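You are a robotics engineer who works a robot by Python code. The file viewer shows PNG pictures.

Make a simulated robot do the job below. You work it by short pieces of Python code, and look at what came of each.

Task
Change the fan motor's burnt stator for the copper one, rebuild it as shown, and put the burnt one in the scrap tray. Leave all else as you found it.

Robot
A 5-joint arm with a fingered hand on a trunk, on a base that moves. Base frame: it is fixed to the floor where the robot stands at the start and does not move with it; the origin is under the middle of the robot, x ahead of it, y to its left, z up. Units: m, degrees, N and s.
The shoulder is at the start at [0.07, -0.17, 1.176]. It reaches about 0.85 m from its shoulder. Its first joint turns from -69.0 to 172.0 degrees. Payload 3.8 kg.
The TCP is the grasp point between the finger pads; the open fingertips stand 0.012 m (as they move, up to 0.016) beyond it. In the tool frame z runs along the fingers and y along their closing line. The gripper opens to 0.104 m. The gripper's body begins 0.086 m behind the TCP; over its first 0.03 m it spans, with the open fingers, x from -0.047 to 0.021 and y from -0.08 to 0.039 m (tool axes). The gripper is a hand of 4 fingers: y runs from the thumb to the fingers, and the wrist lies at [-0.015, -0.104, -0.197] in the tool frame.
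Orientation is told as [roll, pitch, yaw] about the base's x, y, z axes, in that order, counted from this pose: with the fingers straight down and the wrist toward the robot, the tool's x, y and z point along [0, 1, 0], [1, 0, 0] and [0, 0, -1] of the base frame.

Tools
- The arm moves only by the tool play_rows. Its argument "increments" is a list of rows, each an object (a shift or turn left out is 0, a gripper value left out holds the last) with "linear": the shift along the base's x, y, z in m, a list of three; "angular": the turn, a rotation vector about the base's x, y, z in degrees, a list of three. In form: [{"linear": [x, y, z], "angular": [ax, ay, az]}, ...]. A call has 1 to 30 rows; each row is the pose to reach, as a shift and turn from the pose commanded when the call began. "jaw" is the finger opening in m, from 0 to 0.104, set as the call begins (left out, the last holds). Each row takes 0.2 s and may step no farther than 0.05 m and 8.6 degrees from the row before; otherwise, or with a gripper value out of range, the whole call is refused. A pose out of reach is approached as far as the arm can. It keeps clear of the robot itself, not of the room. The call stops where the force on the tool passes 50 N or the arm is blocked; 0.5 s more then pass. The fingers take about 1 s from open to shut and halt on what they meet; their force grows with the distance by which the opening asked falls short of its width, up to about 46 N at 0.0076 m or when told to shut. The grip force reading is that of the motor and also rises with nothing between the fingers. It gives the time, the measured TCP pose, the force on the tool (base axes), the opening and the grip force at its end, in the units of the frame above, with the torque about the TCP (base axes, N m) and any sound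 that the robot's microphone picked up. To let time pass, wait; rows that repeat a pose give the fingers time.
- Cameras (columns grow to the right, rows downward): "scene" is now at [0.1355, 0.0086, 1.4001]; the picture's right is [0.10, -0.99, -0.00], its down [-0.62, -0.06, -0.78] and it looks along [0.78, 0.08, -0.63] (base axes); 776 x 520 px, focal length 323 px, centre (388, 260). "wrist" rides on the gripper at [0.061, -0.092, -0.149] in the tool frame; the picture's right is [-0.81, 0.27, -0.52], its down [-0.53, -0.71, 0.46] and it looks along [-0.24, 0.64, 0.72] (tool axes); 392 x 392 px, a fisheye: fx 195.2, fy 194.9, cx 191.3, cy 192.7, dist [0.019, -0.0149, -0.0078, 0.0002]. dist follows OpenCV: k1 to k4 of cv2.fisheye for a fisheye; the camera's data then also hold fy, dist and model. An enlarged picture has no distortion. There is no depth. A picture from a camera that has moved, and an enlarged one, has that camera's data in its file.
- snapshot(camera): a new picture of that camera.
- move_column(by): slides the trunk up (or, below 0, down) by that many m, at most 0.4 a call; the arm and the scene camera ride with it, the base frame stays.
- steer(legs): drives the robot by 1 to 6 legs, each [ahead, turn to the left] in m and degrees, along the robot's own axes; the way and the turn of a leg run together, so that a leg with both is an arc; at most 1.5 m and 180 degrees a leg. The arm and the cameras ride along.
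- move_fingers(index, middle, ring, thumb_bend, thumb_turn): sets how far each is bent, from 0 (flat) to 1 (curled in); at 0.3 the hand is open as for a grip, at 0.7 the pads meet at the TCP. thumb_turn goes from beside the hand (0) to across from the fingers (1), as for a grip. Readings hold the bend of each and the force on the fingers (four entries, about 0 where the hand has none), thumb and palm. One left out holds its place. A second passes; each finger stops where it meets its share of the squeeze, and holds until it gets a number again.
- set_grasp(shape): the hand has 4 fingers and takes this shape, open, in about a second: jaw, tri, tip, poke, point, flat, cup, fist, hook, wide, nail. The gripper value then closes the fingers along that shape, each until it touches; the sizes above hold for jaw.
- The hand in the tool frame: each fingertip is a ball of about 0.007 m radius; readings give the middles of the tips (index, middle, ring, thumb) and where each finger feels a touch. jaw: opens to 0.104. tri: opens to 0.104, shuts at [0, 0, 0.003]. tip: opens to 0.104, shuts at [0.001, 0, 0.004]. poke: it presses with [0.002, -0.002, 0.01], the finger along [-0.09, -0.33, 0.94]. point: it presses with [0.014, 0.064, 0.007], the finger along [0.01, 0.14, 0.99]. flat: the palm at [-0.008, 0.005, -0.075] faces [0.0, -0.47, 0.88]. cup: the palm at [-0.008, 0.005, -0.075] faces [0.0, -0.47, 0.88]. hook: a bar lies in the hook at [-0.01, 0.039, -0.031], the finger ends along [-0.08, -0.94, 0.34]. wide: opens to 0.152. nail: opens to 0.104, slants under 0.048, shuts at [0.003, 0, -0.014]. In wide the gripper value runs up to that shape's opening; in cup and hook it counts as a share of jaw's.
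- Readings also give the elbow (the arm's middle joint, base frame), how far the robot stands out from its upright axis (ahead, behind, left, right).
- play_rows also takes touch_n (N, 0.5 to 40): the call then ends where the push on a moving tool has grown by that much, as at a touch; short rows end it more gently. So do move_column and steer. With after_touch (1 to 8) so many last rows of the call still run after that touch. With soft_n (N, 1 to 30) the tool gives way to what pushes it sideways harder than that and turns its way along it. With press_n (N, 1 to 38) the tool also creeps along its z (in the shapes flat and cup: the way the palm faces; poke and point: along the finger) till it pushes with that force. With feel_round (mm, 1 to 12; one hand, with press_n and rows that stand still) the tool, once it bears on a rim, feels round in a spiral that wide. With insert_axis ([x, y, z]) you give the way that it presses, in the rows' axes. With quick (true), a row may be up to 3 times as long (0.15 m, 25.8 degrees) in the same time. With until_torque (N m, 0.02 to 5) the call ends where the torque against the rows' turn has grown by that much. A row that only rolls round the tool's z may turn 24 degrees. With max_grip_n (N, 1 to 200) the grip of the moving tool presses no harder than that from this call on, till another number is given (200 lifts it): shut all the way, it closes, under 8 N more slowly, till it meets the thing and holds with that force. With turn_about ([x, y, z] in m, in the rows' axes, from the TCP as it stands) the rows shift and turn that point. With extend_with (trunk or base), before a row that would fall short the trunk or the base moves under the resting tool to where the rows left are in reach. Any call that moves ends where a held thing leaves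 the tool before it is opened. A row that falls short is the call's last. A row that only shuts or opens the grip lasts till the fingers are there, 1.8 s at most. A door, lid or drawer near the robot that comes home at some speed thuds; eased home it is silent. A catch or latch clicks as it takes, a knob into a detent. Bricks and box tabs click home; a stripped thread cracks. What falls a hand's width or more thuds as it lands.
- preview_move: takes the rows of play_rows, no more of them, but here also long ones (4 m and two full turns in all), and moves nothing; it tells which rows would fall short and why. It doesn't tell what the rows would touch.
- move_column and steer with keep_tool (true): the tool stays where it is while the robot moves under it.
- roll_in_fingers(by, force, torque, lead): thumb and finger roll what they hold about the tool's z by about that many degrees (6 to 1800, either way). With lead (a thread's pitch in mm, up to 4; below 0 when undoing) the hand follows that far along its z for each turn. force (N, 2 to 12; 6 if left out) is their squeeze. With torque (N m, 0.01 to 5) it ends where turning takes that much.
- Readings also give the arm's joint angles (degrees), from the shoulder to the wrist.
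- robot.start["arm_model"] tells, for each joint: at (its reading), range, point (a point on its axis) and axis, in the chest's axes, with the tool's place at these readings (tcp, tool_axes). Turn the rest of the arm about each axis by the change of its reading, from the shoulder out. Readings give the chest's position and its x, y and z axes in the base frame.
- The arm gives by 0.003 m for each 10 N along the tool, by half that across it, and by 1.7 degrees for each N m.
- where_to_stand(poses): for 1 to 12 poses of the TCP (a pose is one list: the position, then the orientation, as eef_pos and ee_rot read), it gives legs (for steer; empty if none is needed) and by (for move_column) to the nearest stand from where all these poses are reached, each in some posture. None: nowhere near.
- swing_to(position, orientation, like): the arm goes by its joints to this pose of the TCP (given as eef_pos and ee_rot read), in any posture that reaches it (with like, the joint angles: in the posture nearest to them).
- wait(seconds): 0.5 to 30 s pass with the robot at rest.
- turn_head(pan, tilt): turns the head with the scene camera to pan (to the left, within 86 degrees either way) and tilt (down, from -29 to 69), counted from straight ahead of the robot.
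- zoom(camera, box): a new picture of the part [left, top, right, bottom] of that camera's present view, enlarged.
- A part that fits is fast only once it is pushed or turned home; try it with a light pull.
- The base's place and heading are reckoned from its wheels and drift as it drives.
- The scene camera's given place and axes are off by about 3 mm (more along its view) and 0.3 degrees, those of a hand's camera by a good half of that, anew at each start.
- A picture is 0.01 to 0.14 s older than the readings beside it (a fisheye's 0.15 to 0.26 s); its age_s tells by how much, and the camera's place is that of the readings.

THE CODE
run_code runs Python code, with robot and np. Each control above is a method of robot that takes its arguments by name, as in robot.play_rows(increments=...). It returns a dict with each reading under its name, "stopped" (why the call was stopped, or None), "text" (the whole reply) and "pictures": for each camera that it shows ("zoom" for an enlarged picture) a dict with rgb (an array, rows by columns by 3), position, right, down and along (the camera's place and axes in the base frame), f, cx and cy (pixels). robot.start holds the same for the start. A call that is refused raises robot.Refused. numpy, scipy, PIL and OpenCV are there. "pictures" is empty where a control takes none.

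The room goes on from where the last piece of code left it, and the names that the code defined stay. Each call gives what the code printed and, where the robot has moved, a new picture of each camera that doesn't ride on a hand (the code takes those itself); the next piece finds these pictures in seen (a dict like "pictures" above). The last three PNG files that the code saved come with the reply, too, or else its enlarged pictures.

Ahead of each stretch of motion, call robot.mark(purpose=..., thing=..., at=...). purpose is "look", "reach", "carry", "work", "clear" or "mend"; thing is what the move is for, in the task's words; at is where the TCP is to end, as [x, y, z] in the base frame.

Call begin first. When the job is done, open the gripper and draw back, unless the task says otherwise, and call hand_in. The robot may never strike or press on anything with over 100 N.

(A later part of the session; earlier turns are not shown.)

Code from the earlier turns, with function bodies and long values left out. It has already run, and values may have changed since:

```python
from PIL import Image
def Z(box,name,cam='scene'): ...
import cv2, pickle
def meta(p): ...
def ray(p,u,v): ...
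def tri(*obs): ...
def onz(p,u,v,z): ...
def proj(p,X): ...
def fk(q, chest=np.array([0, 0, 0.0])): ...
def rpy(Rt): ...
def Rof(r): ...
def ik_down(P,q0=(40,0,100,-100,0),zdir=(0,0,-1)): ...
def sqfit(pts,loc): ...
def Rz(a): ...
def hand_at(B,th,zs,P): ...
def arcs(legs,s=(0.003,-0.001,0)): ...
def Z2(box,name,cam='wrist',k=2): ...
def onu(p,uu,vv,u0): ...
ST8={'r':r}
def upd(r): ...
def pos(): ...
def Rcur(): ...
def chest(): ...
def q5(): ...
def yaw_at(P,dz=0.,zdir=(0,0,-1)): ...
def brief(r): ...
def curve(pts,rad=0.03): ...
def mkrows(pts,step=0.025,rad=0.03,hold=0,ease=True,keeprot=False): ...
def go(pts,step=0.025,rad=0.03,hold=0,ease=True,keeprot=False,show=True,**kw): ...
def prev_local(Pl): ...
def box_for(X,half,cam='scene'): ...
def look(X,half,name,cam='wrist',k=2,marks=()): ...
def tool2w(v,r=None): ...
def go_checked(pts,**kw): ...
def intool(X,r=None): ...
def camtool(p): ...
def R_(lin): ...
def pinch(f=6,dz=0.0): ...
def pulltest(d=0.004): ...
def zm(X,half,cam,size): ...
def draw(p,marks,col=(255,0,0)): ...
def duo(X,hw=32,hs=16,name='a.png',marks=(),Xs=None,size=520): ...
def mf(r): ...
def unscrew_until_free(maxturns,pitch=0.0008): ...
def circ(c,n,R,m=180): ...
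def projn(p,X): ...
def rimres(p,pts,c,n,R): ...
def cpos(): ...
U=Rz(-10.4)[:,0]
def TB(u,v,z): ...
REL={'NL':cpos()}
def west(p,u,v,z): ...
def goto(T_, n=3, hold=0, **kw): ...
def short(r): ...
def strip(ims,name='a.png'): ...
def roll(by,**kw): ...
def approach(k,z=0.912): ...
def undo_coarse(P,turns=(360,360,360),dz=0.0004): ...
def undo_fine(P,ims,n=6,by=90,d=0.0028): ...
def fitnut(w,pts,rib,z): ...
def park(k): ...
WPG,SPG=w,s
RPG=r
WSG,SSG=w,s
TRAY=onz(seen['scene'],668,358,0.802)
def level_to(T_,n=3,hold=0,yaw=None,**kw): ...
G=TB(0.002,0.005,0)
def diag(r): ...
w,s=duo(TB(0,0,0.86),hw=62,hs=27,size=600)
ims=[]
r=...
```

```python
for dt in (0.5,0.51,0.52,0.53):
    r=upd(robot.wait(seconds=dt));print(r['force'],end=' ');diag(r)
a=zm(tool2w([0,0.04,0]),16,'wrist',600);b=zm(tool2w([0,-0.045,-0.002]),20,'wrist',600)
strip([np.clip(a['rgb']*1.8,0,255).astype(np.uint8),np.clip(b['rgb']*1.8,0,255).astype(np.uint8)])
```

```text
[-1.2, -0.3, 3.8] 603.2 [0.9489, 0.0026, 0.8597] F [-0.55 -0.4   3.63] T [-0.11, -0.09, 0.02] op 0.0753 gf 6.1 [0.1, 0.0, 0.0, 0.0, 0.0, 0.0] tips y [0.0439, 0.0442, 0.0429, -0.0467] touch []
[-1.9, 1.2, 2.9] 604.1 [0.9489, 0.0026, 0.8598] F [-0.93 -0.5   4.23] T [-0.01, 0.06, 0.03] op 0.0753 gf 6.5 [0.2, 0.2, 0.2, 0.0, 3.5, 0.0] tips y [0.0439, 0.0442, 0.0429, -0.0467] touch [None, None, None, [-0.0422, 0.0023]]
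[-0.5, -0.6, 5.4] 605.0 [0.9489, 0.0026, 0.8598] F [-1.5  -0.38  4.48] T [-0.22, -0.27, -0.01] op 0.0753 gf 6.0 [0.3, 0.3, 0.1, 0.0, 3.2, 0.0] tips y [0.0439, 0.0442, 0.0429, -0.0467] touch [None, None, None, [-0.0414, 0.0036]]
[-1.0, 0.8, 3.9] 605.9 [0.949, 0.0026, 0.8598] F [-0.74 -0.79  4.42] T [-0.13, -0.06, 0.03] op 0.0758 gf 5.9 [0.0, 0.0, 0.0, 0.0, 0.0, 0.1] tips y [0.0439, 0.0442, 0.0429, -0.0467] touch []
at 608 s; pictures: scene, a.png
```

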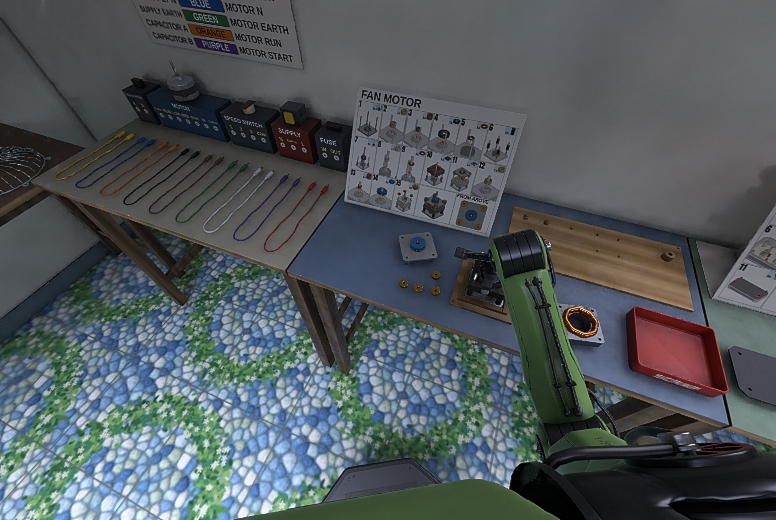

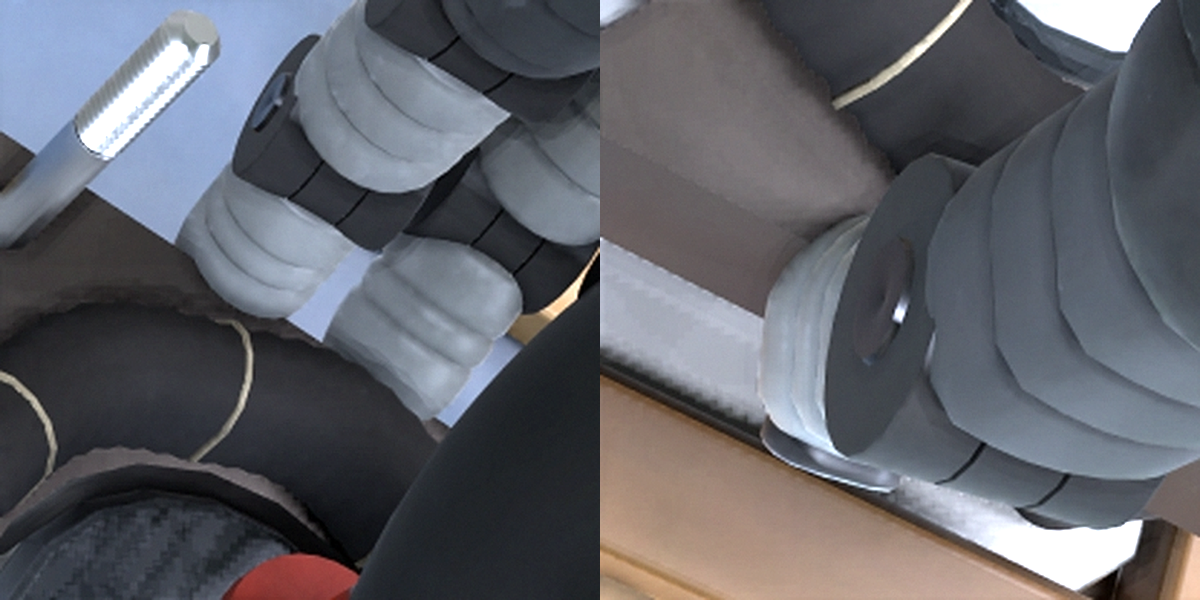

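```python
robot.mark(purpose='mend',thing='burnt stator',at=list(G+[0,0,0.856]))
def hold(n=3,**kw):
    r=upd(robot.play_rows(increments=[R_([0,0,0])]*n,**kw));print(r['force'],end=' ');diag(r);return r
r=upd(robot.play_rows(increments=[R_([0.002,0,-0.002])]*4,max_grip_n=2.5));diag(r)
for i in range(3): hold(3)
```

```text
610.3 [0.9509, 0.0034, 0.8581] F [-0.64 -0.53  2.23] T [-0.05, -0.13, 0.03] op 0.0751 gf 2.8 [0.1, 0.0, 0.1, 0.1, 1.6, 0.2] tips y [0.0439, 0.0427, 0.0444, -0.0469] touch [None, None, None, [-0.043, 0.0033]]
[-1.1, -0.1, 0.5] 611.0 [0.9511, 0.0035, 0.8583] F [-0.77  0.08  1.02] T [-0.01, -0.07, 0.02] op 0.075 gf 1.9 [0.1, 0.1, 0.1, 0.1, 1.6, 0.0] tips y [0.046, 0.0442, 0.0444, -0.0469] touch [None, None, None, [-0.0432, 0.0037]]
[-1.6, 0.3, 1.6] 611.7 [0.951, 0.0035, 0.8583] F [-0.81 -0.08  1.32] T [-0.02, -0.03, 0.03] op 0.075 gf 2.0 [0.0, 0.0, 0.1, 0.1, 0.1, 0.1] tips y [0.046, 0.0442, 0.0444, -0.0469] touch []
[-0.1, 0.3, 1.5] 612.5 [0.9511, 0.0034, 0.8584] F [-0.56  0.    1.64] T [-0.03, 0.01, 0.05] op 0.0751 gf 1.9 [0.0, 0.0, 0.0, 0.0, 0.1, 0.1] tips y [0.046, 0.0442, 0.0444, -0.0469] touch []
at 613 s; pictures: scene
```

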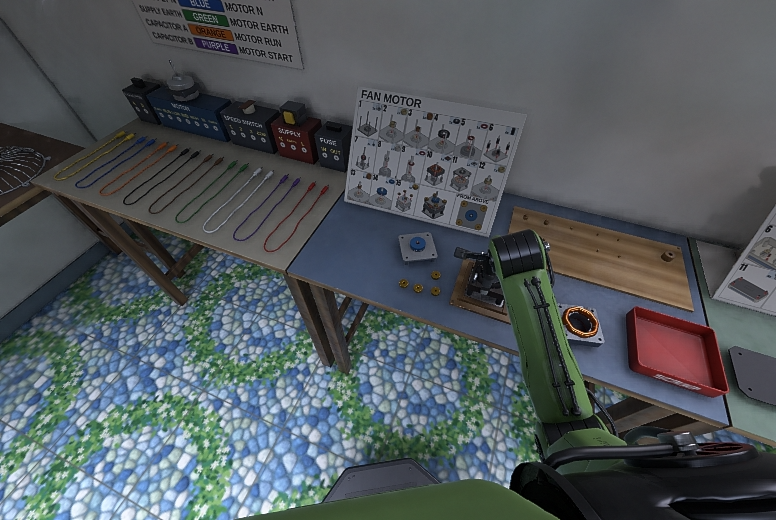

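```python
bx=[int(round(b)) for b in box_for(TB(-0.01,0.02,0.86),40,'wrist')]
fr=[]
for i in range(3):
    if i: r=upd(robot.wait(seconds=0.5));diag(r)
    fr.append(robot.zoom(camera='wrist',box=bx)['pictures']['zoom']['rgb'].astype(float))
d1=np.clip(np.abs(cv2.GaussianBlur(fr[1]-fr[0],(0,0),1))*10,0,255);d2=np.clip(np.abs(cv2.GaussianBlur(fr[2]-fr[1],(0,0),1))*10,0,255)
strip([np.clip(fr[0]*1.6,0,255).astype(np.uint8),d1.astype(np.uint8),d2.astype(np.uint8)])
```

```text
613.0 [0.9511, 0.0034, 0.8584] F [-0.32 -0.28  1.38] T [-0.03, -0.07, 0.06] op 0.0751 gf 2.6 [0.1, 0.1, 0.0, 0.0, 1.3, 0.1] tips y [0.046, 0.0442, 0.0444, -0.0469] touch [None, None, None, [-0.0427, 0.0032]]
613.5 [0.951, 0.0034, 0.8583] F [-0.17  0.08  1.32] T [0.0, 0.01, 0.03] op 0.0749 gf 2.5 [0.1, 0.1, 0.1, 0.0, 1.5, 0.0] tips y [0.046, 0.0442, 0.0444, -0.0469] touch [None, None, None, [-0.043, 0.003]]
at 614 s; pictures: scene, a.png
```

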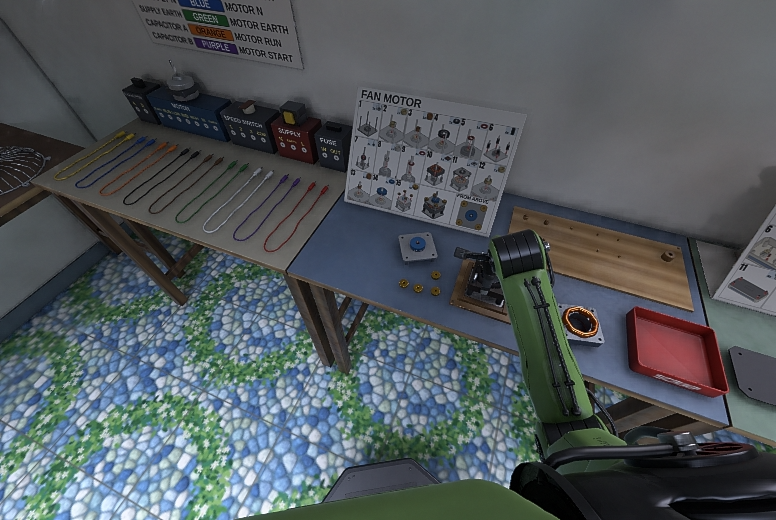

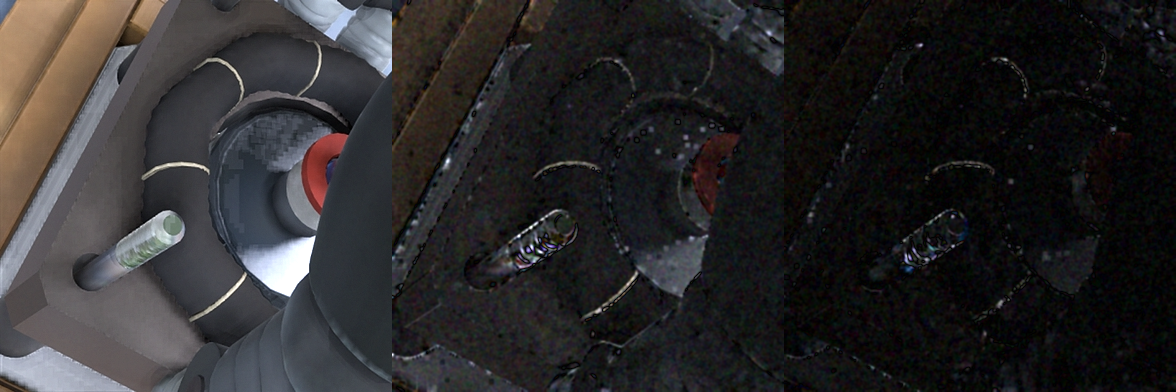

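```python
r=upd(robot.play_rows(increments=[R_([0,0,0])]*4,jaw=0.10,max_grip_n=200));diag(r)
r=upd(robot.play_rows(increments=[R_([0.001,-0.001,-0.002]),R_([0.002,-0.001,-0.004]),R_([0.002,-0.001,-0.004])]));diag(r);print(cpos())
for j in (0.088,0.0845,0.081,0.0778):
    r=hold(3,jaw=j)
```

```text
615.1 [0.9512, 0.0037, 0.8578] F [ 0.   -0.35  0.64] T [-0.01, 0.01, 0.0] op 0.0979 gf 0.2 [0.0, 0.0, 0.0, 0.0, 0.0, 0.3] tips y [0.0536, 0.0575, 0.0567, -0.0575] touch []
615.8 [0.9529, 0.003, 0.8531] F [ 0.3  0.1 -0.1] T [-0.02, 0.01, 0.0] op 0.0979 gf 0.0 [0.0, 0.0, 0.0, 0.1, 0.1, 0.6] tips y [0.0536, 0.0575, 0.0567, -0.0575] touch []
[0.9534 0.0016 0.8526]
[-2.6, -1.1, 0.6] 617.7 [0.9515, 0.0024, 0.854] F [-3.11  0.18  1.7 ] T [-0.01, 0.07, 0.04] op 0.0825 gf 2.7 [0.0, 0.0, 0.3, 0.0, 2.7, 1.0] tips y [0.0473, 0.0447, 0.0453, -0.0466] touch [None, None, [0.0388, 0.0001], [-0.0427, 0.0025]]
[0.8, -0.3, 0.4] 618.5 [0.9527, 0.0021, 0.8534] F [-0.53 -0.4   0.95] T [0.01, 0.02, 0.04] op 0.0851 gf 0.1 [0.1, 0.0, 0.0, 0.0, 0.0, 0.9] tips y [0.0481, 0.0484, 0.0487, -0.0513] touch []
[-2.5, 0.8, -0.1] 619.8 [0.9523, 0.003, 0.8534] F [-2.34  0.16  0.74] T [0.03, 0.01, 0.01] op 0.0826 gf 7.8 [3.4, 1.0, 1.1, 0.1, 8.3, 1.0] tips y [0.0449, 0.0449, 0.0451, -0.0479] touch [[0.0386, 0.0049], [0.0399, 0.0043], [0.0386, -0.001], [-0.0417, 0.0013]]
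[-2.2, 0.5, 0.7] 620.9 [0.9532, 0.0023, 0.8535] F [-3.15  0.44  0.89] T [0.0, 0.0, 0.01] op 0.0753 gf 3.8 [3.4, 1.0, 0.8, 0.0, 7.6, 0.5] tips y [0.0407, 0.043, 0.0442, -0.0453] touch [[0.0388, 0.0042], [0.0385, 0.004], [0.0394, 0.0003], [-0.0424, 0.004]]
at 621 s; pictures: scene
```

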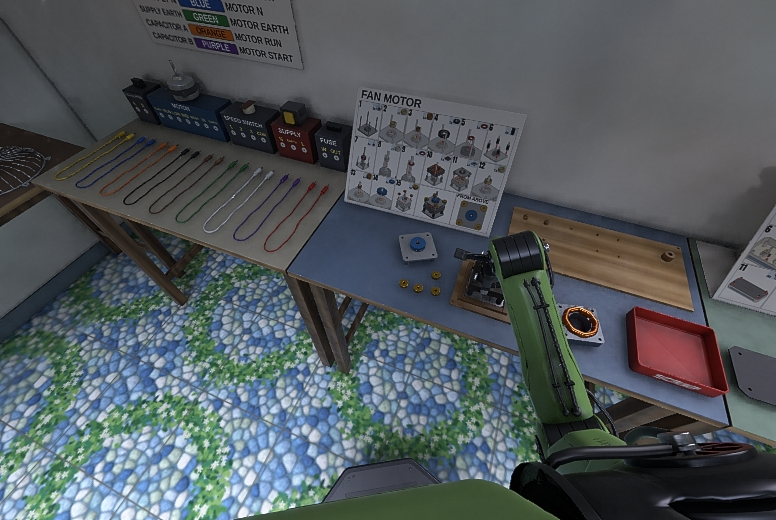

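```python
r=upd(robot.play_rows(increments=[R_([-0.0012,0.0002,0.001])]*3));diag(r)
for i in range(3):
    r=upd(robot.play_rows(increments=[R_([0,0,0.0015])]*3));diag(r)
    if mf(r)[2]>3: break
```

```text
622.0 [0.9534, 0.0027, 0.8539] F [-0.31  0.17  1.37] T [0.0, 0.01, -0.03] op 0.0749 gf 1.0 [0.0, 0.0, 0.0, 0.0, 0.1, 0.2] tips y [0.0436, 0.0439, 0.0449, -0.0478] touch []
623.2 [0.9518, 0.0034, 0.8553] F [-0.13  0.12 -0.2 ] T [-0.01, -0.02, 0.01] op 0.0728 gf 1.2 [0.7, 0.4, 0.1, 0.1, 0.8, 0.2] tips y [0.0422, 0.0439, 0.046, -0.0474] touch [[0.0387, 0.0042], [0.0393, 0.004], None, [-0.0432, 0.0024]]
624.7 [0.9528, 0.0024, 0.8566] F [-0.17 -0.27 -0.06] T [0.0, 0.01, 0.0] op 0.0733 gf 0.7 [0.5, 0.3, 0.2, 0.0, 1.0, 0.0] tips y [0.0422, 0.0439, 0.046, -0.0474] touch [[0.0374, 0.0041], [0.0375, 0.0042], None, [-0.0446, 0.0032]]
625.8 [0.9531, 0.0034, 0.8585] F [0.25 0.07 0.32] T [-0.01, 0.0, -0.01] op 0.0759 gf 0.8 [0.9, 0.7, 0.1, 0.0, 1.8, 0.1] tips y [0.0422, 0.043, 0.0453, -0.0466] touch [[0.0384, 0.0037], [0.0376, 0.0042], None, [-0.0436, 0.0031]]
at 626 s; pictures: scene
```

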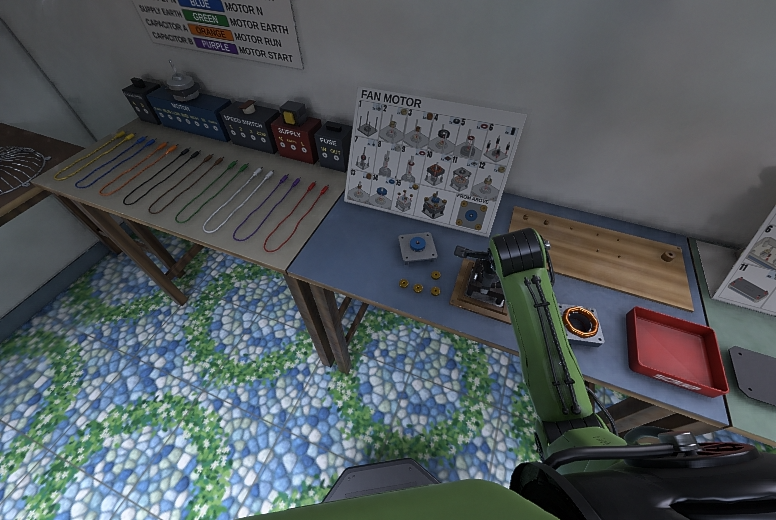

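```python
r=upd(robot.play_rows(increments=[R_([0,0,-0.002]),R_([0,0,-0.0045]),R_([0,0,-0.0045])]));diag(r)
r=hold(5,jaw=0.0715);r=hold(4)
if mf(r)[2]<4:
    r=hold(5,jaw=0.068);r=hold(4)
```

```text
626.9 [0.9517, 0.0026, 0.8534] F [-0.5 -0.3  1.2] T [-0.02, -0.01, -0.01] op 0.0763 gf 0.8 [0.0, 0.1, 0.1, 0.0, 0.0, 1.0] tips y [0.0445, 0.0448, 0.0459, -0.0488] touch []
[1.2, -0.6, 3.1] 628.6 [0.9528, 0.0026, 0.856] F [-0.94 -0.08  3.33] T [0.0, -0.1, 0.0] op 0.073 gf 6.9 [0.3, 0.2, 0.1, 0.0, 1.6, 0.8] tips y [0.0423, 0.0429, 0.0435, -0.0471] touch [[0.038, 0.0037], None, None, [-0.0437, 0.0019]]
[1.7, 0.0, 2.5] 629.9 [0.9526, 0.0023, 0.8558] F [ 0.19 -0.67  2.94] T [-0.03, -0.19, 0.01] op 0.0714 gf 11.5 [1.2, 0.3, 0.1, 0.1, 4.1, 0.7] tips y [0.0417, 0.0418, 0.0448, -0.0471] touch [[0.0373, 0.0034], None, None, [-0.0445, 0.0021]]
[-1.2, 0.4, 4.0] 631.2 [0.9516, 0.0021, 0.8559] F [-0.33 -0.39  3.79] T [-0.04, -0.04, -0.01] op 0.0695 gf 8.1 [0.0, 0.1, 0.0, 0.0, 0.0, 0.3] tips y [0.0417, 0.0418, 0.0431, -0.047] touch []
[-1.6, 0.5, 3.4] 632.6 [0.9516, 0.002, 0.856] F [-1.02 -0.38  4.22] T [-0.04, 0.11, 0.01] op 0.0701 gf 10.3 [2.6, 0.9, 0.2, 0.0, 7.2, 0.4] tips y [0.0417, 0.0406, 0.0419, -0.047] touch [[0.0378, 0.0041], [0.0376, 0.0033], None, [-0.044, 0.0035]]
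at 633 s; pictures: scene
```

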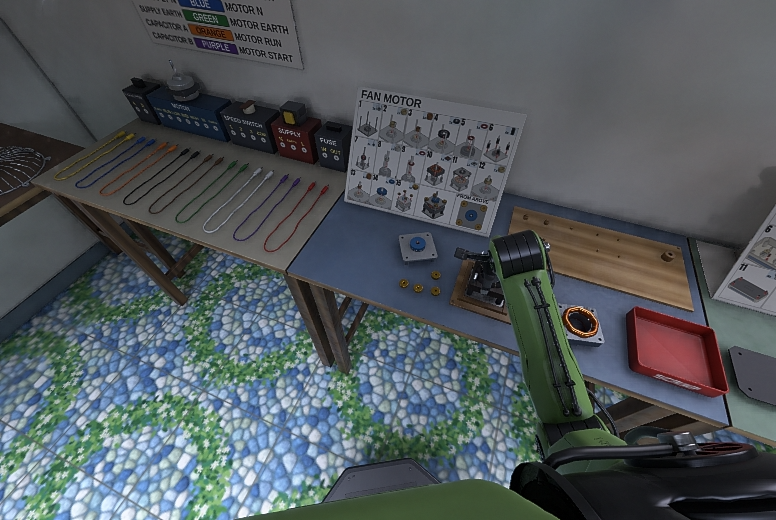

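```python
robot.mark(purpose='carry',thing='burnt stator',at=[TRAY[0],TRAY[1],0.825])
ims=[zm(TB(-0.04,0.01,0.852),14,'scene',400)['rgb']]
r=upd(robot.play_rows(increments=[R_([0,0,0.009])]));print(r['force']);diag(r)
ims.append(zm(TB(-0.04,0.01,0.852),14,'scene',400)['rgb'])
r=hold(3);ims.append(zm(TB(-0.04,0.01,0.852),14,'scene',400)['rgb'])
strip([np.clip(i*1.5,0,255).astype(np.uint8) for i in ims])
```

```text
[-1.2, -0.8, 9.5]
633.4 [0.9504, 0.0048, 0.8695] F [-1.2 -0.8  9.5] T [0.05, 0.24, -0.08] op 0.057 gf 5.7 [0.0, 0.0, 0.0, 0.1, 0.0, 0.1] tips y [0.0337, 0.0376, 0.0388, -0.0359] touch []
[-0.6, 0.1, 11.1] 635.0 [0.9519, 0.0055, 0.8673] F [-0.57  0.09  8.8 ] T [0.07, 0.16, -0.03] op 0.0655 gf 1.1 [0.0, 0.1, 0.0, 0.0, 0.1, 0.0] tips y [0.0401, 0.0401, 0.041, -0.041] touch []
at 636 s; pictures: scene, a.png
```

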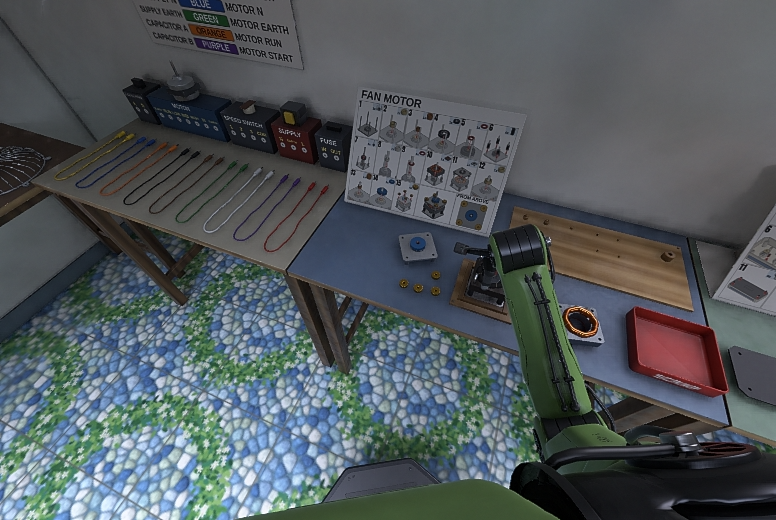

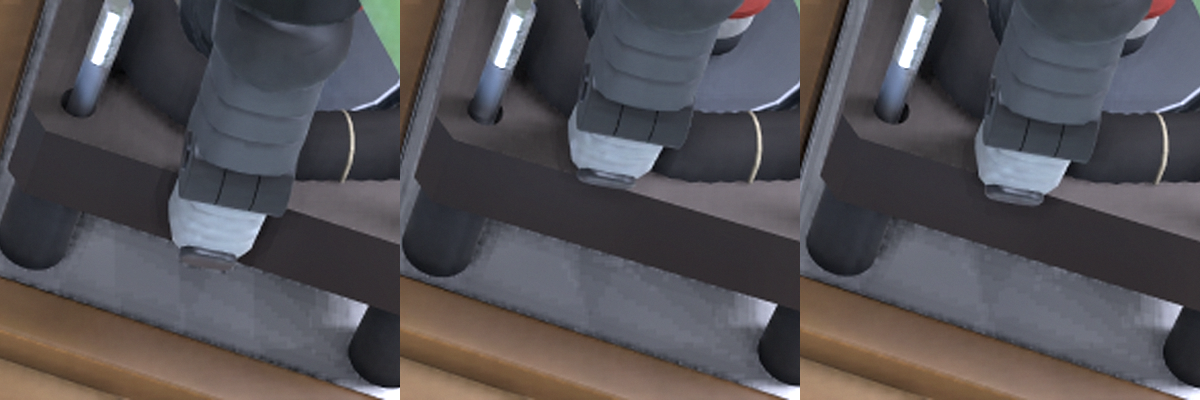

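```python
robot.mark(purpose='mend',thing='burnt stator',at=list(G+[0,0,0.855]))
r=upd(robot.play_rows(increments=[R_([0,0,z]) for z in(0.003,0.004,0.004,0.004,0.004)],jaw=0.097));diag(r)
G=TB(0.0035,0.004,0)
r=level_to(G+[0,0,0.8555],n=4,hold=1);diag(r);print(cpos(),G)
r=hold(3,jaw=0.089);r=hold(3,jaw=0.0852);r=hold(3,jaw=0.0815);r=hold(5)
```

```text
638.2 [0.9517, 0.0032, 0.867] F [-0.25 -0.09 -0.03] T [0.01, 0.01, 0.01] op 0.0942 gf 0.0 [0.0, 0.1, 0.1, 0.0, 0.1, 0.0] tips y [0.0551, 0.0554, 0.0562, -0.0558] touch []
639.5 [0.9513, 0.0007, 0.8561] F [0.5 1.  1.2] T [-0.02, 0.02, 0.03] op 0.0942 gf 0.1 [0.0, 0.1, 0.0, 0.1, 0.0, 0.6] tips y [0.0551, 0.0554, 0.0562, -0.0558] touch []
[0.9522 0.001  0.8562] [0.9522 0.0013 0.    ]
[-0.4, -0.1, -0.4] 640.8 [0.9514, 0.0009, 0.8561] F [-0.94 -0.05  0.32] T [0.03, 0.01, 0.01] op 0.0888 gf 0.0 [0.1, 0.1, 0.1, 0.0, 0.0, 0.6] tips y [0.0514, 0.0506, 0.0522, -0.0521] touch []
[-3.1, 0.9, 0.5] 642.0 [0.9505, 0.0017, 0.8554] F [-2.47  0.31  0.7 ] T [0.02, 0.06, 0.02] op 0.0802 gf 5.5 [0.9, 0.1, 0.0, 0.0, 5.2, 0.6] tips y [0.0431, 0.0464, 0.0469, -0.0438] touch [[0.0402, 0.0054], None, None, [-0.042, 0.0042]]
[-1.4, 0.8, 1.2] 643.1 [0.9512, 0.0014, 0.8543] F [-1.31  0.29  0.29] T [0.04, 0.06, 0.02] op 0.0797 gf 6.4 [2.9, 1.3, 0.9, 0.0, 6.9, 0.6] tips y [0.0425, 0.0454, 0.0438, -0.0462] touch [[0.0386, 0.0035], [0.0385, 0.0043], [0.0383, 0.0001], [-0.0432, 0.0023]]
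[0.3, 0.2, 0.4] 644.6 [0.9515, 0.0013, 0.8543] F [-0.02 -0.17  0.33] T [0.01, 0.02, 0.02] op 0.075 gf 0.7 [0.0, 0.3, 0.2, 0.0, 0.4, 0.6] tips y [0.044, 0.0443, 0.0438, -0.0467] touch [None, None, None, [-0.0428, 0.0024]]
at 645 s; pictures: scene
```

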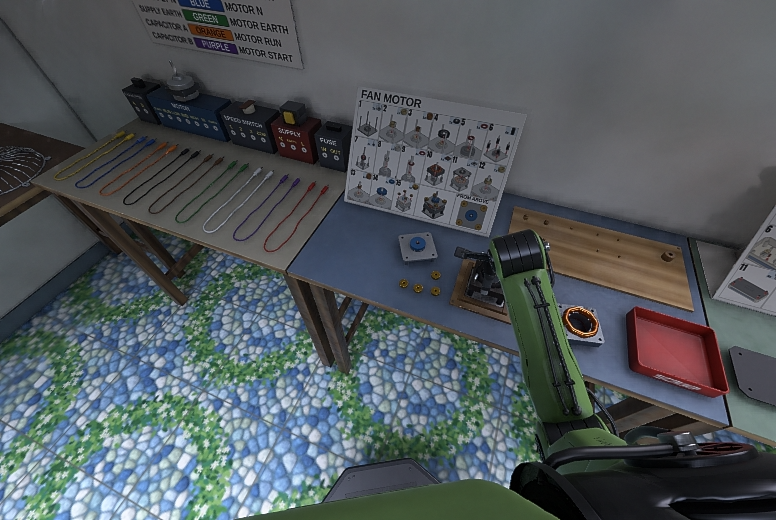

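```python
r=upd(robot.play_rows(increments=[R_(U*0.002+[0,0,0.001]),R_(U*0.004+[0,0,0.001]),R_(U*0.004+[0,0,0.001]),R_(U*0.004+[0,0,0.001])]));print(r['force']);diag(r)
r=hold(4);r=hold(4)
r=upd(robot.play_rows(increments=[R_([0,0,0.003])]));print(r['force']);diag(r)
r=hold(4)
```

```text
[-1.6, 0.1, 0.6]
645.8 [0.9541, 0.0015, 0.8571] F [-1.31  0.46  0.44] T [0.0, 0.0, 0.0] op 0.0831 gf 0.0 [0.0, 0.0, 0.0, 0.0, 1.1, 0.0] tips y [0.0483, 0.0483, 0.0484, -0.0501] touch [None, None, None, [-0.0466, 0.001]]
[-2.5, -0.3, -0.8] 647.0 [0.9538, 0.0017, 0.8569] F [-1.63  0.06  0.33] T [0.02, 0.01, 0.0] op 0.0815 gf 0.1 [0.1, 0.0, 0.0, 0.0, 2.3, 0.1] tips y [0.0483, 0.0483, 0.0484, -0.0492] touch [None, None, None, [-0.0463, 0.0002]]
[-3.2, 0.0, 0.3] 648.0 [0.9538, 0.0013, 0.8567] F [-2.27  0.35 -0.41] T [-0.01, 0.0, 0.04] op 0.0791 gf 0.1 [0.0, 0.1, 0.0, 0.0, 2.6, 0.0] tips y [0.0483, 0.0483, 0.0484, -0.0492] touch [None, None, None, [-0.0462, 0.0025]]
[-3.3, -0.7, -1.9]
648.7 [0.9541, 0.0022, 0.8577] F [-3.3 -0.7 -1.9] T [-0.01, -0.04, 0.01] op 0.0815 gf 0.1 [0.0, 0.0, 0.0, 0.0, 2.9, 0.0] tips y [0.0483, 0.0483, 0.0484, -0.0492] touch [None, None, None, [-0.0449, 0.002]]
[-2.2, 0.7, -1.5] 649.6 [0.9554, 0.002, 0.8607] F [-2.51  0.48 -0.48] T [-0.05, -0.04, 0.04] op 0.0811 gf 0.0 [0.1, 0.0, 0.1, 0.1, 2.6, 0.0] tips y [0.0483, 0.0483, 0.0484, -0.0492] touch [None, None, None, [-0.0456, 0.0011]]
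at 650 s; pictures: scene
```

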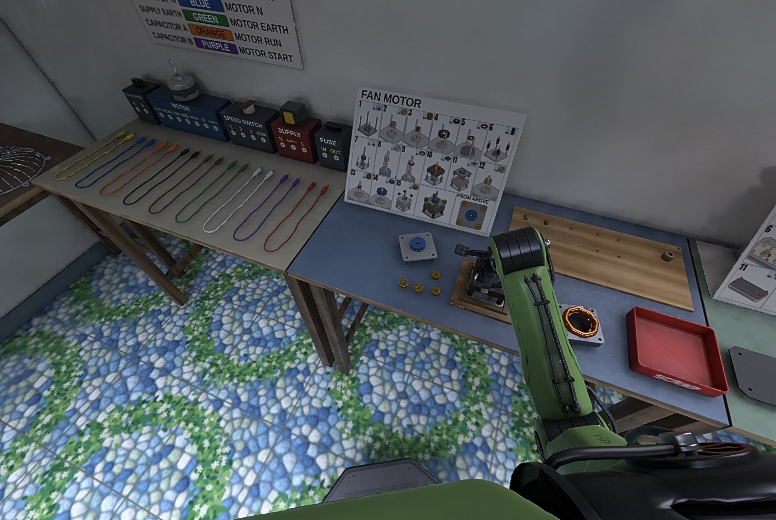

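```python
import inspect
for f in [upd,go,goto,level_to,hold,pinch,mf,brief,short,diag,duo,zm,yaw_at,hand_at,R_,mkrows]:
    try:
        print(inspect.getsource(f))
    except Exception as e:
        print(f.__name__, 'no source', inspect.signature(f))
s=robot.snapshot(camera='scene')
print(s['text'])
w,s=duo(np.array([0.948,-0.002,0.86]),0.09,0.09) if False else (None,None)
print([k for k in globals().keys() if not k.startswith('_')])
```

```text
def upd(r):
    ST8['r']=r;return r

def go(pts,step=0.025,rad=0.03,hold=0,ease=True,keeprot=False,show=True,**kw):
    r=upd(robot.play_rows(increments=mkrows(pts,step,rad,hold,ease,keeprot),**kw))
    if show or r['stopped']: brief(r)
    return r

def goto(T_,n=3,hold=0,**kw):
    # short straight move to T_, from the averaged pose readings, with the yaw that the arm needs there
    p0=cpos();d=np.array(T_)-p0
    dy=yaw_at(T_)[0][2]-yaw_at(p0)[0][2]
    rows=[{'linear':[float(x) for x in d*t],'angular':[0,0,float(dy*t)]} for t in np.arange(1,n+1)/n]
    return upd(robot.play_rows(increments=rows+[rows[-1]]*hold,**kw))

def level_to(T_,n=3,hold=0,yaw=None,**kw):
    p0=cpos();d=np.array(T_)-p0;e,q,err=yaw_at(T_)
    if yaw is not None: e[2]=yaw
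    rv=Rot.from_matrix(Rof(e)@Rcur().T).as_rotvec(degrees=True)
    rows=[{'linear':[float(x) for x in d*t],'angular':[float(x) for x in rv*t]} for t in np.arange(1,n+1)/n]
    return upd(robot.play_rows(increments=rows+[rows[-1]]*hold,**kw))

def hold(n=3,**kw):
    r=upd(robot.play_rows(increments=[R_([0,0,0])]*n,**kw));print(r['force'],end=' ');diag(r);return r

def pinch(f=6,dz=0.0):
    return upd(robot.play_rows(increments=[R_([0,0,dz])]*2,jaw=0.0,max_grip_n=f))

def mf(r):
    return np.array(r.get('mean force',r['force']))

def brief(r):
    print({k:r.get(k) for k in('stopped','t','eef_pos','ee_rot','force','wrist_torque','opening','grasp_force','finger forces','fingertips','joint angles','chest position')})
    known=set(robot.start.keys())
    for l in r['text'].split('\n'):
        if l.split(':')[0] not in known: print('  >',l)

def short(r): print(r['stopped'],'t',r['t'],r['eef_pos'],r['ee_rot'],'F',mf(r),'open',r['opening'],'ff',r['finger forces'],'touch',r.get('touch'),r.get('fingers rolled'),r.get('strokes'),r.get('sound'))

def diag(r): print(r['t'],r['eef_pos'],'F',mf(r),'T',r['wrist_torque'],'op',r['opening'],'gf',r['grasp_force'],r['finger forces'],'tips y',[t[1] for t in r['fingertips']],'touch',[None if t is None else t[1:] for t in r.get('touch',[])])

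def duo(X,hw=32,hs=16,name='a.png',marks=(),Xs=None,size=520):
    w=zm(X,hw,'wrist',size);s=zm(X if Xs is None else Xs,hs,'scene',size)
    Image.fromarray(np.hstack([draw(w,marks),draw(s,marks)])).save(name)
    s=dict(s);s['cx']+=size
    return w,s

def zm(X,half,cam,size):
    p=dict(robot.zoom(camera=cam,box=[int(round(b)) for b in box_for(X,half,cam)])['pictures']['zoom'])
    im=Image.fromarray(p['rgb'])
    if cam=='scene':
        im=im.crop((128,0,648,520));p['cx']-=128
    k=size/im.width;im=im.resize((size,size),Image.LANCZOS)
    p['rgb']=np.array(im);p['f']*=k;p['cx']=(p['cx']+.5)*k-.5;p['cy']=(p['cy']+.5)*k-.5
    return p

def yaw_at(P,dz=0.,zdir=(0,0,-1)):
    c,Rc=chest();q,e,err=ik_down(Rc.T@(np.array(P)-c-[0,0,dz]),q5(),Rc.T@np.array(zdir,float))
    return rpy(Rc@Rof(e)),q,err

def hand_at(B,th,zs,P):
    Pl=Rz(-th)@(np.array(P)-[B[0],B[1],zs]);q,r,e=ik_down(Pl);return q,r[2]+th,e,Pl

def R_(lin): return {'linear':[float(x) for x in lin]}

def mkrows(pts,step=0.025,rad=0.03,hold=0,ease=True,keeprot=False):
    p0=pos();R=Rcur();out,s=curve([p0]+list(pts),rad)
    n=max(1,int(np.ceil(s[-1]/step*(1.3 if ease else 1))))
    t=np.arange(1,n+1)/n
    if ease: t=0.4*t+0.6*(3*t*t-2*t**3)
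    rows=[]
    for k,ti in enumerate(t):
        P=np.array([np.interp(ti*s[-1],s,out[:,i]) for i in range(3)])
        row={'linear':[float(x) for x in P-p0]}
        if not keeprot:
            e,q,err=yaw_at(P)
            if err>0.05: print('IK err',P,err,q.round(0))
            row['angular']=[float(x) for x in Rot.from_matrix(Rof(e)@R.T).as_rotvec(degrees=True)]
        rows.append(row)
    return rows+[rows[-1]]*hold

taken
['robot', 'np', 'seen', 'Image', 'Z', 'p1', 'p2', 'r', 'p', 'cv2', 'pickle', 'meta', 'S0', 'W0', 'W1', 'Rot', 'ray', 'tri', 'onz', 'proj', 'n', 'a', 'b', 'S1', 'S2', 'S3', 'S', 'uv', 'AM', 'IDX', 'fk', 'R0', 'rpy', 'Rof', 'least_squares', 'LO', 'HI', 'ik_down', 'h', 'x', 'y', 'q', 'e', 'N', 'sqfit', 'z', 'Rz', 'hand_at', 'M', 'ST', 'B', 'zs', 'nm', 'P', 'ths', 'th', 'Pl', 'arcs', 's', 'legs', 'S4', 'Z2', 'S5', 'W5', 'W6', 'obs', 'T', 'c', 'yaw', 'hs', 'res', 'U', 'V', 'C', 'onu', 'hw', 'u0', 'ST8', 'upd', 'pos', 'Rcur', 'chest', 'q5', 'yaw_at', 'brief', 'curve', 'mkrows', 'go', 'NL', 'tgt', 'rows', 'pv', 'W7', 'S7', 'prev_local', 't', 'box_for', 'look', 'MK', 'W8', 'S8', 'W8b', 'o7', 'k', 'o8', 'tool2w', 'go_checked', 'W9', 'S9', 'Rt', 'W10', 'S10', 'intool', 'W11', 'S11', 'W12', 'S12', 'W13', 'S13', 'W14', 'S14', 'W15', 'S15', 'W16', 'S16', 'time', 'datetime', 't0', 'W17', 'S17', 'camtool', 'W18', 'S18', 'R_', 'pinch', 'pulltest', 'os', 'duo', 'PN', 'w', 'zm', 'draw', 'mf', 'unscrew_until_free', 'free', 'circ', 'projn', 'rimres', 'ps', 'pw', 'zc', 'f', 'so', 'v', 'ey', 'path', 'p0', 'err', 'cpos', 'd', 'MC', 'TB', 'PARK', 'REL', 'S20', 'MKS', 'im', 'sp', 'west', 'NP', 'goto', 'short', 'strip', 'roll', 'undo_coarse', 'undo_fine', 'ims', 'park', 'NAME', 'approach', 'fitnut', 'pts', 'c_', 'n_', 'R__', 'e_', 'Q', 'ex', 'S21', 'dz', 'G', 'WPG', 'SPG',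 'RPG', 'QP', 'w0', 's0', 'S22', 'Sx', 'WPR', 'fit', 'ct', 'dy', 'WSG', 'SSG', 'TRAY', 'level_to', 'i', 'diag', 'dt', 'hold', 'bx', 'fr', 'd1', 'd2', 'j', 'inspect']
at 650 s; pictures: none, as the robot has not moved
```

```python
Image.fromarray(s['pictures']['scene']['rgb']).save('b.png') if isinstance(s,dict) and 'pictures' in s else None
sc=robot.snapshot(camera='scene');Image.fromarray(sc['pictures']['scene']['rgb']).save('b.png')
wr=robot.snapshot(camera='wrist');Image.fromarray(wr['pictures']['wrist']['rgb']).resize((784,784),Image.LANCZOS).save('c.png')
w,s=duo(np.array([0.948,-0.002,0.86]),90,45,size=640)
print(ST8['r']['text'])
```

```text
t: 649.6
eef_pos: [0.9554, 0.002, 0.8607]
ee_rot: [-0.1, -0.1, -10.8]
force: [-2.2, 0.7, -1.5]
mean force: [-2.51, 0.48, -0.48]
wrist_torque: [-0.05, -0.04, 0.04]
opening: 0.0811
grasp_force: 0.0
shape: jaw
bend: [0.39, 0.39, 0.39, 0.39, 0.98]
finger forces: [0.1, 0.0, 0.1, 0.1, 2.6, 0.0]
fingertips: [[0.0062, 0.0483, 0.0039], [-0.0116, 0.0483, 0.0032], [-0.0282, 0.0484, -0.0003], [0.0002, -0.0492, 0.0023]]
touch: [-, -, -, [0.0, -0.0456, 0.0011]]
joint angles: [10.5, 19.2, 0.0, 113.8, 0.0, -92.3, 32.1]
elbow: [0.6225, -0.1052, 0.9257]
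joints allow a turn about the tool's z of: [0.0, 0.0]
trunk travel left (down, up): [-0.688, 0.252]
robot x, y, heading: [0.3781, 0.1087, 19.3]
stands out: [0.57, 0.272, 0.309, 0.359]
chest position: [0.3789, 0.1098, 1.2345]
chest axes: [[0.9433, 0.332, 0.0002], [-0.332, 0.9433, 0.0001], [-0.0002, -0.0001, 1.0]]
head pan, tilt: [-8.0, 52.0]
at 650 s; pictures: b.png, c.png, a.png
```

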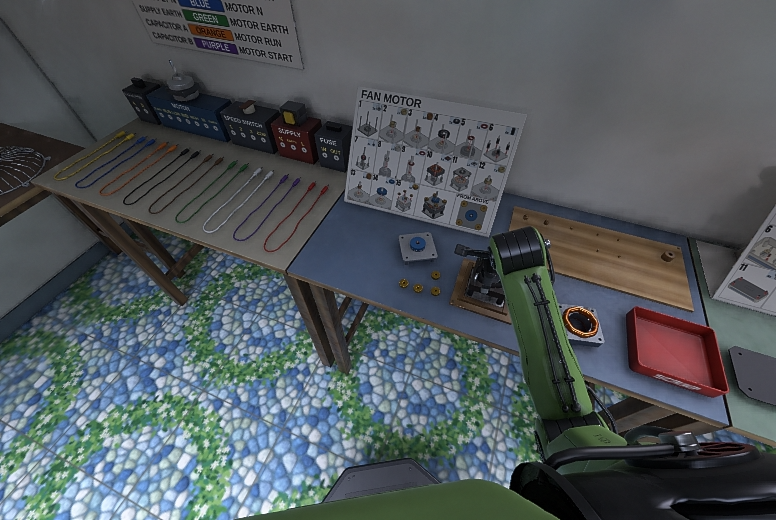

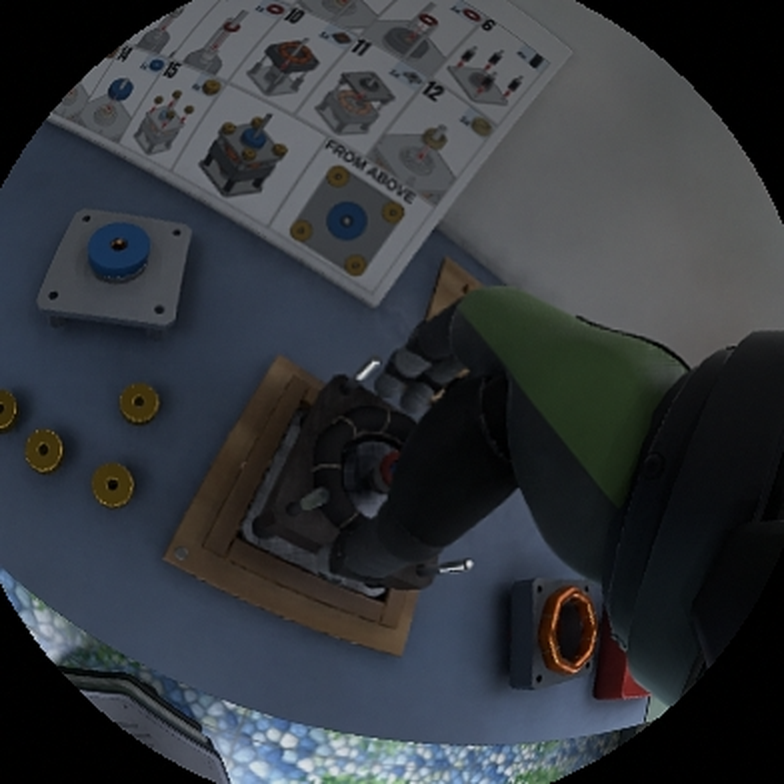

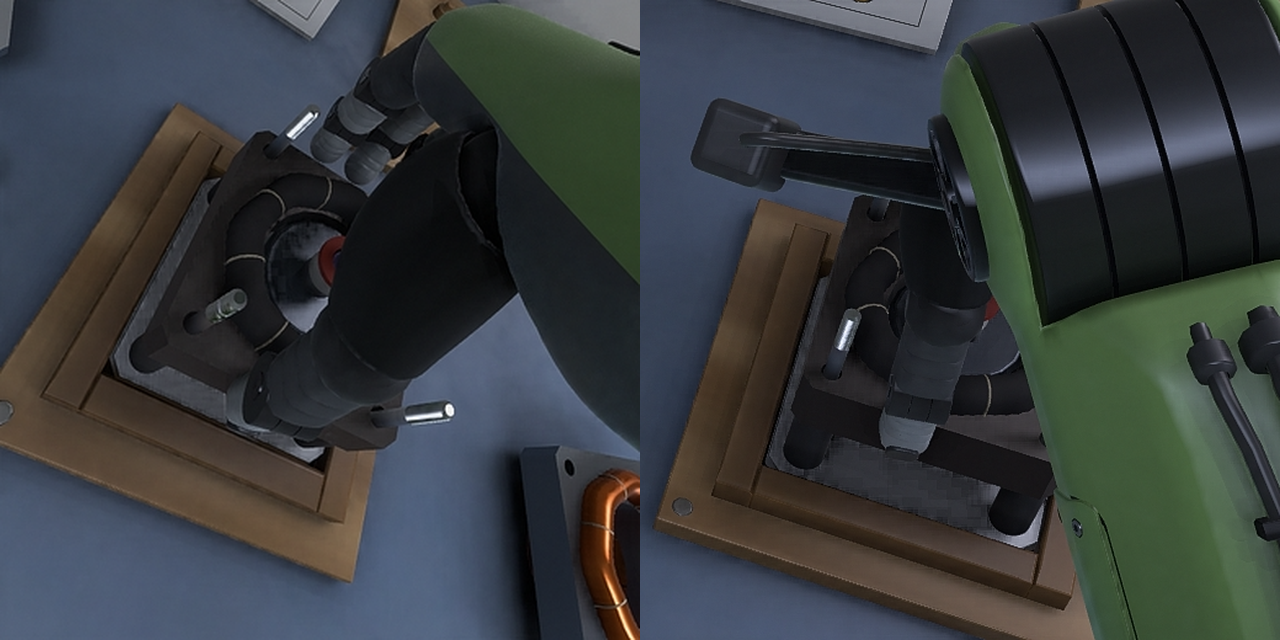

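```python
print(RPG['text'])
print(REL['plate_r']['text'] if isinstance(REL['plate_r'],dict) else REL['plate_r'])
r=ST8['r']
th=tool2w(np.array(r['fingertips'][3]));print(th, tool2w(np.array(r['touch'][3])))
w,s=duo(th,30,16,size=700,marks=[th])
```

```text
t: 534.5
eef_pos: [0.9492, 0.0023, 0.8812]
ee_rot: [0.1, 0.2, -10.2]
force: [-1.5, 0.1, 0.7]
mean force: [0.16, 0.02, 0.21]
wrist_torque: [-0.01, -0.06, 0.02]
opening: 0.0782
grasp_force: 12.1
shape: jaw
bend: [0.42, 0.42, 0.43, 0.39, 0.99]
finger forces: [4.6, 2.7, 1.5, 0.1, 9.7, 0.1]
fingertips: [[0.006, 0.044, 0.0041], [-0.0115, 0.043, 0.004], [-0.0268, 0.0426, 0.0008], [0.0002, -0.0456, 0.0041]]
touch: [[0.0065, 0.0423, 0.0039], [-0.0109, 0.0419, 0.0043], [-0.0272, 0.0423, 0.0017], [0.0005, -0.0437, 0.0033]]
joint angles: [8.4, 18.8, 0.0, 112.7, 0.0, -89.1, 32.4]
elbow: [0.6083, -0.1041, 0.9633]
joints allow a turn about the tool's z of: [0.0, 0.0]
trunk travel left (down, up): [-0.728, 0.212]
robot x, y, heading: [0.3781, 0.1087, 19.3]
stands out: [0.564, 0.272, 0.309, 0.356]
chest position: [0.3791, 0.1093, 1.2753]
chest axes: [[0.9433, 0.332, 0.0002], [-0.332, 0.9433, 0.0], [-0.0002, -0.0001, 1.0]]
head pan, tilt: [-8.0, 52.0]
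t: 549.8
eef_pos: [1.0309, 0.1774, 0.8253]
ee_rot: [-0.1, 0.0, 19.9]
force: [0.6, 0.6, -0.3]
mean force: [0.0, -0.11, -0.07]
wrist_torque: [0.03, 0.04, -0.01]
opening: 0.101
grasp_force: 0.0
shape: jaw
bend: [0.31, 0.3, 0.3, 0.33, 0.98]
finger forces: [0.0, 0.0, 0.0, 0.1, 0.0, 0.1]
fingertips: [[0.0062, 0.0569, 0.0031], [-0.0106, 0.0592, 0.0045], [-0.0278, 0.06, -0.0003], [-0.0005, -0.059, 0.0023]]
joint angles: [27.7, -0.2, 0.0, 80.3, 0.0, -71.1, -0.5]
elbow: [0.6725, 0.0368, 0.9637]
joints allow a turn about the tool's z of: [0.0, 0.0]
trunk travel left (down, up): [-0.703, 0.237]
robot x, y, heading: [0.3781, 0.1087, 19.3]
stands out: [0.713, 0.272, 0.309, 0.309]
chest position: [0.3784, 0.1092, 1.2505]
chest axes: [[0.9433, 0.332, 0.0], [-0.332, 0.9433, 0.0001], [0.0001, -0.0001, 1.0]]
head pan, tilt: [-8.0, 52.0]
[0.9071 0.0114 0.8583] [0.9106 0.0105 0.8595]
at 650 s; pictures: a.png
```

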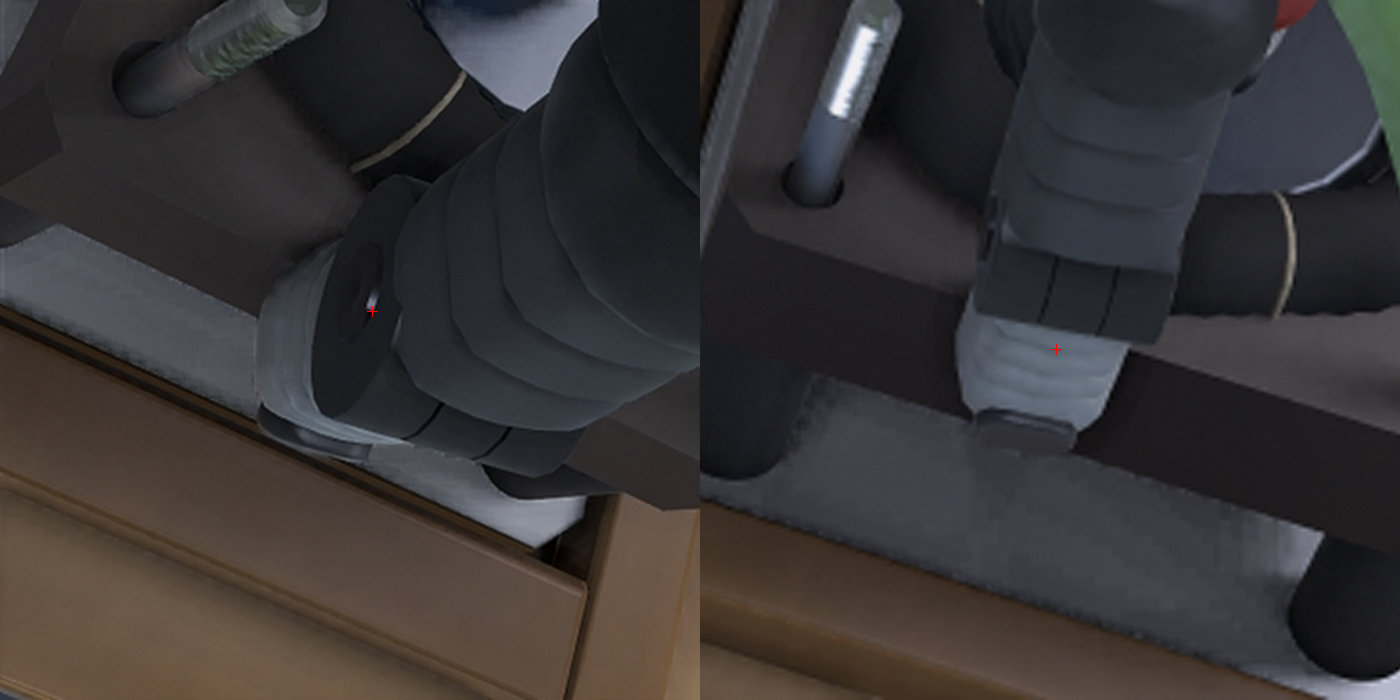

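```python
def scan(name,o,depth=0):
    if isinstance(o,dict):
        if 'text' in o and 'fingertips' in o:
            print(name,o.get('t'),o.get('shape'),o.get('eef_pos'),'op',o.get('opening'),'gf',o.get('grasp_force'),o.get('finger forces'),o.get('fingertips'),o.get('touch'))
        elif depth<2:
            for k,v in o.items(): scan(name+'.'+str(k),v,depth+1)
    elif isinstance(o,(list,tuple)) and depth<2 and len(o)<50:
        for i,v in enumerate(o): scan(name+'[%d]'%i,v,depth+1)
for k,v in list(globals().items()):
    if not k.startswith('_'): scan(k,v)
print(robot.start['text'][:3000])
print([a for a in dir(robot) if not a.startswith('__')])
```

```text
r 649.6 jaw [0.9554, 0.002, 0.8607] op 0.0811 gf 0.0 [0.1, 0.0, 0.1, 0.1, 2.6, 0.0] [[0.0062, 0.0483, 0.0039], [-0.0116, 0.0483, 0.0032], [-0.0282, 0.0484, -0.0003], [0.0002, -0.0492, 0.0023]] [None, None, None, [0.0, -0.0456, 0.0011]]
ST8.r 649.6 jaw [0.9554, 0.002, 0.8607] op 0.0811 gf 0.0 [0.1, 0.0, 0.1, 0.1, 2.6, 0.0] [[0.0062, 0.0483, 0.0039], [-0.0116, 0.0483, 0.0032], [-0.0282, 0.0484, -0.0003], [0.0002, -0.0492, 0.0023]] [None, None, None, [0.0, -0.0456, 0.0011]]
REL.plate_r 549.8 jaw [1.0309, 0.1774, 0.8253] op 0.101 gf 0.0 [0.0, 0.0, 0.0, 0.1, 0.0, 0.1] [[0.0062, 0.0569, 0.0031], [-0.0106, 0.0592, 0.0045], [-0.0278, 0.06, -0.0003], [-0.0005, -0.059, 0.0023]] None
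RPG 534.5 jaw [0.9492, 0.0023, 0.8812] op 0.0782 gf 12.1 [4.6, 2.7, 1.5, 0.1, 9.7, 0.1] [[0.006, 0.044, 0.0041], [-0.0115, 0.043, 0.004], [-0.0268, 0.0426, 0.0008], [0.0002, -0.0456, 0.0041]] [[0.0065, 0.0423, 0.0039], [-0.0109, 0.0419, 0.0043], [-0.0272, 0.0423, 0.0017], [0.0005, -0.0437, 0.0033]]
t: 0.0
eef_pos: [0.5775, -0.1555, 0.9716]
ee_rot: [0.0, -0.1, 0.0]
force: [0.2, 0.3, 0.1]
wrist_torque: [-0.02, -0.01, 0.01]
opening: 0.1035
grasp_force: 0.1
shape: jaw
bend: [0.3, 0.3, 0.3, 0.3, 0.97]
finger forces: [0.0, 0.0, 0.1, 0.1, 0.0, 0.0]
fingertips: [[0.0069, 0.058, 0.0034], [-0.011, 0.0589, 0.0045], [-0.0277, 0.0587, -0.0006], [0.0004, -0.0591, 0.0019]]
joint angles: [40.0, 0.0, 0.0, 111.3, 0.0, -114.3, 0.0]
elbow: [0.3107, -0.1712, 0.9371]
trunk travel left (down, up): [-0.628, 0.312]
robot x, y, heading: [0.0031, -0.001, -0.0]
stands out: [0.654, 0.272, 0.309, 0.309]
chest position: [0.0, -0.0006, 1.1757]
chest axes: [[1.0, 0.0, -0.0001], [0.0, 1.0, 0.0001], [0.0001, -0.0001, 1.0]]
head pan, tilt: [5.9, 38.8]
['Refused', '_answer', '_n', 'start']
at 650 s; pictures: none, as the robot has not moved
```

```python
for nm_,p in (('WPG',WPG),('SPG',SPG),('WSG',WSG),('SSG',SSG)): print(nm_,p['rgb'].shape,p['f'])
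Image.fromarray(np.hstack([np.array(Image.fromarray(WPG['rgb']).resize((760,760),Image.LANCZOS)),np.array(Image.fromarray(SPG['rgb']).resize((760,760),Image.LANCZOS))])).save('a.png')
def gam(a,g=0.55): return (255*(a/255.)**g).astype(np.uint8)
Image.fromarray(gam(np.hstack([np.array(Image.fromarray(WSG['rgb']).resize((760,760),Image.LANCZOS)),np.array(Image.fromarray(SSG['rgb']).resize((760,760),Image.LANCZOS))]))).save('b.png')
```

```text
WPG (700, 700, 3) 963.5714285714287
SPG (700, 700, 3) 4038.4615384615386
WSG (500, 500, 3) 692.7295918367347
SSG (500, 500, 3) 2678.4615384615386
at 650 s; pictures: a.png, b.png
```

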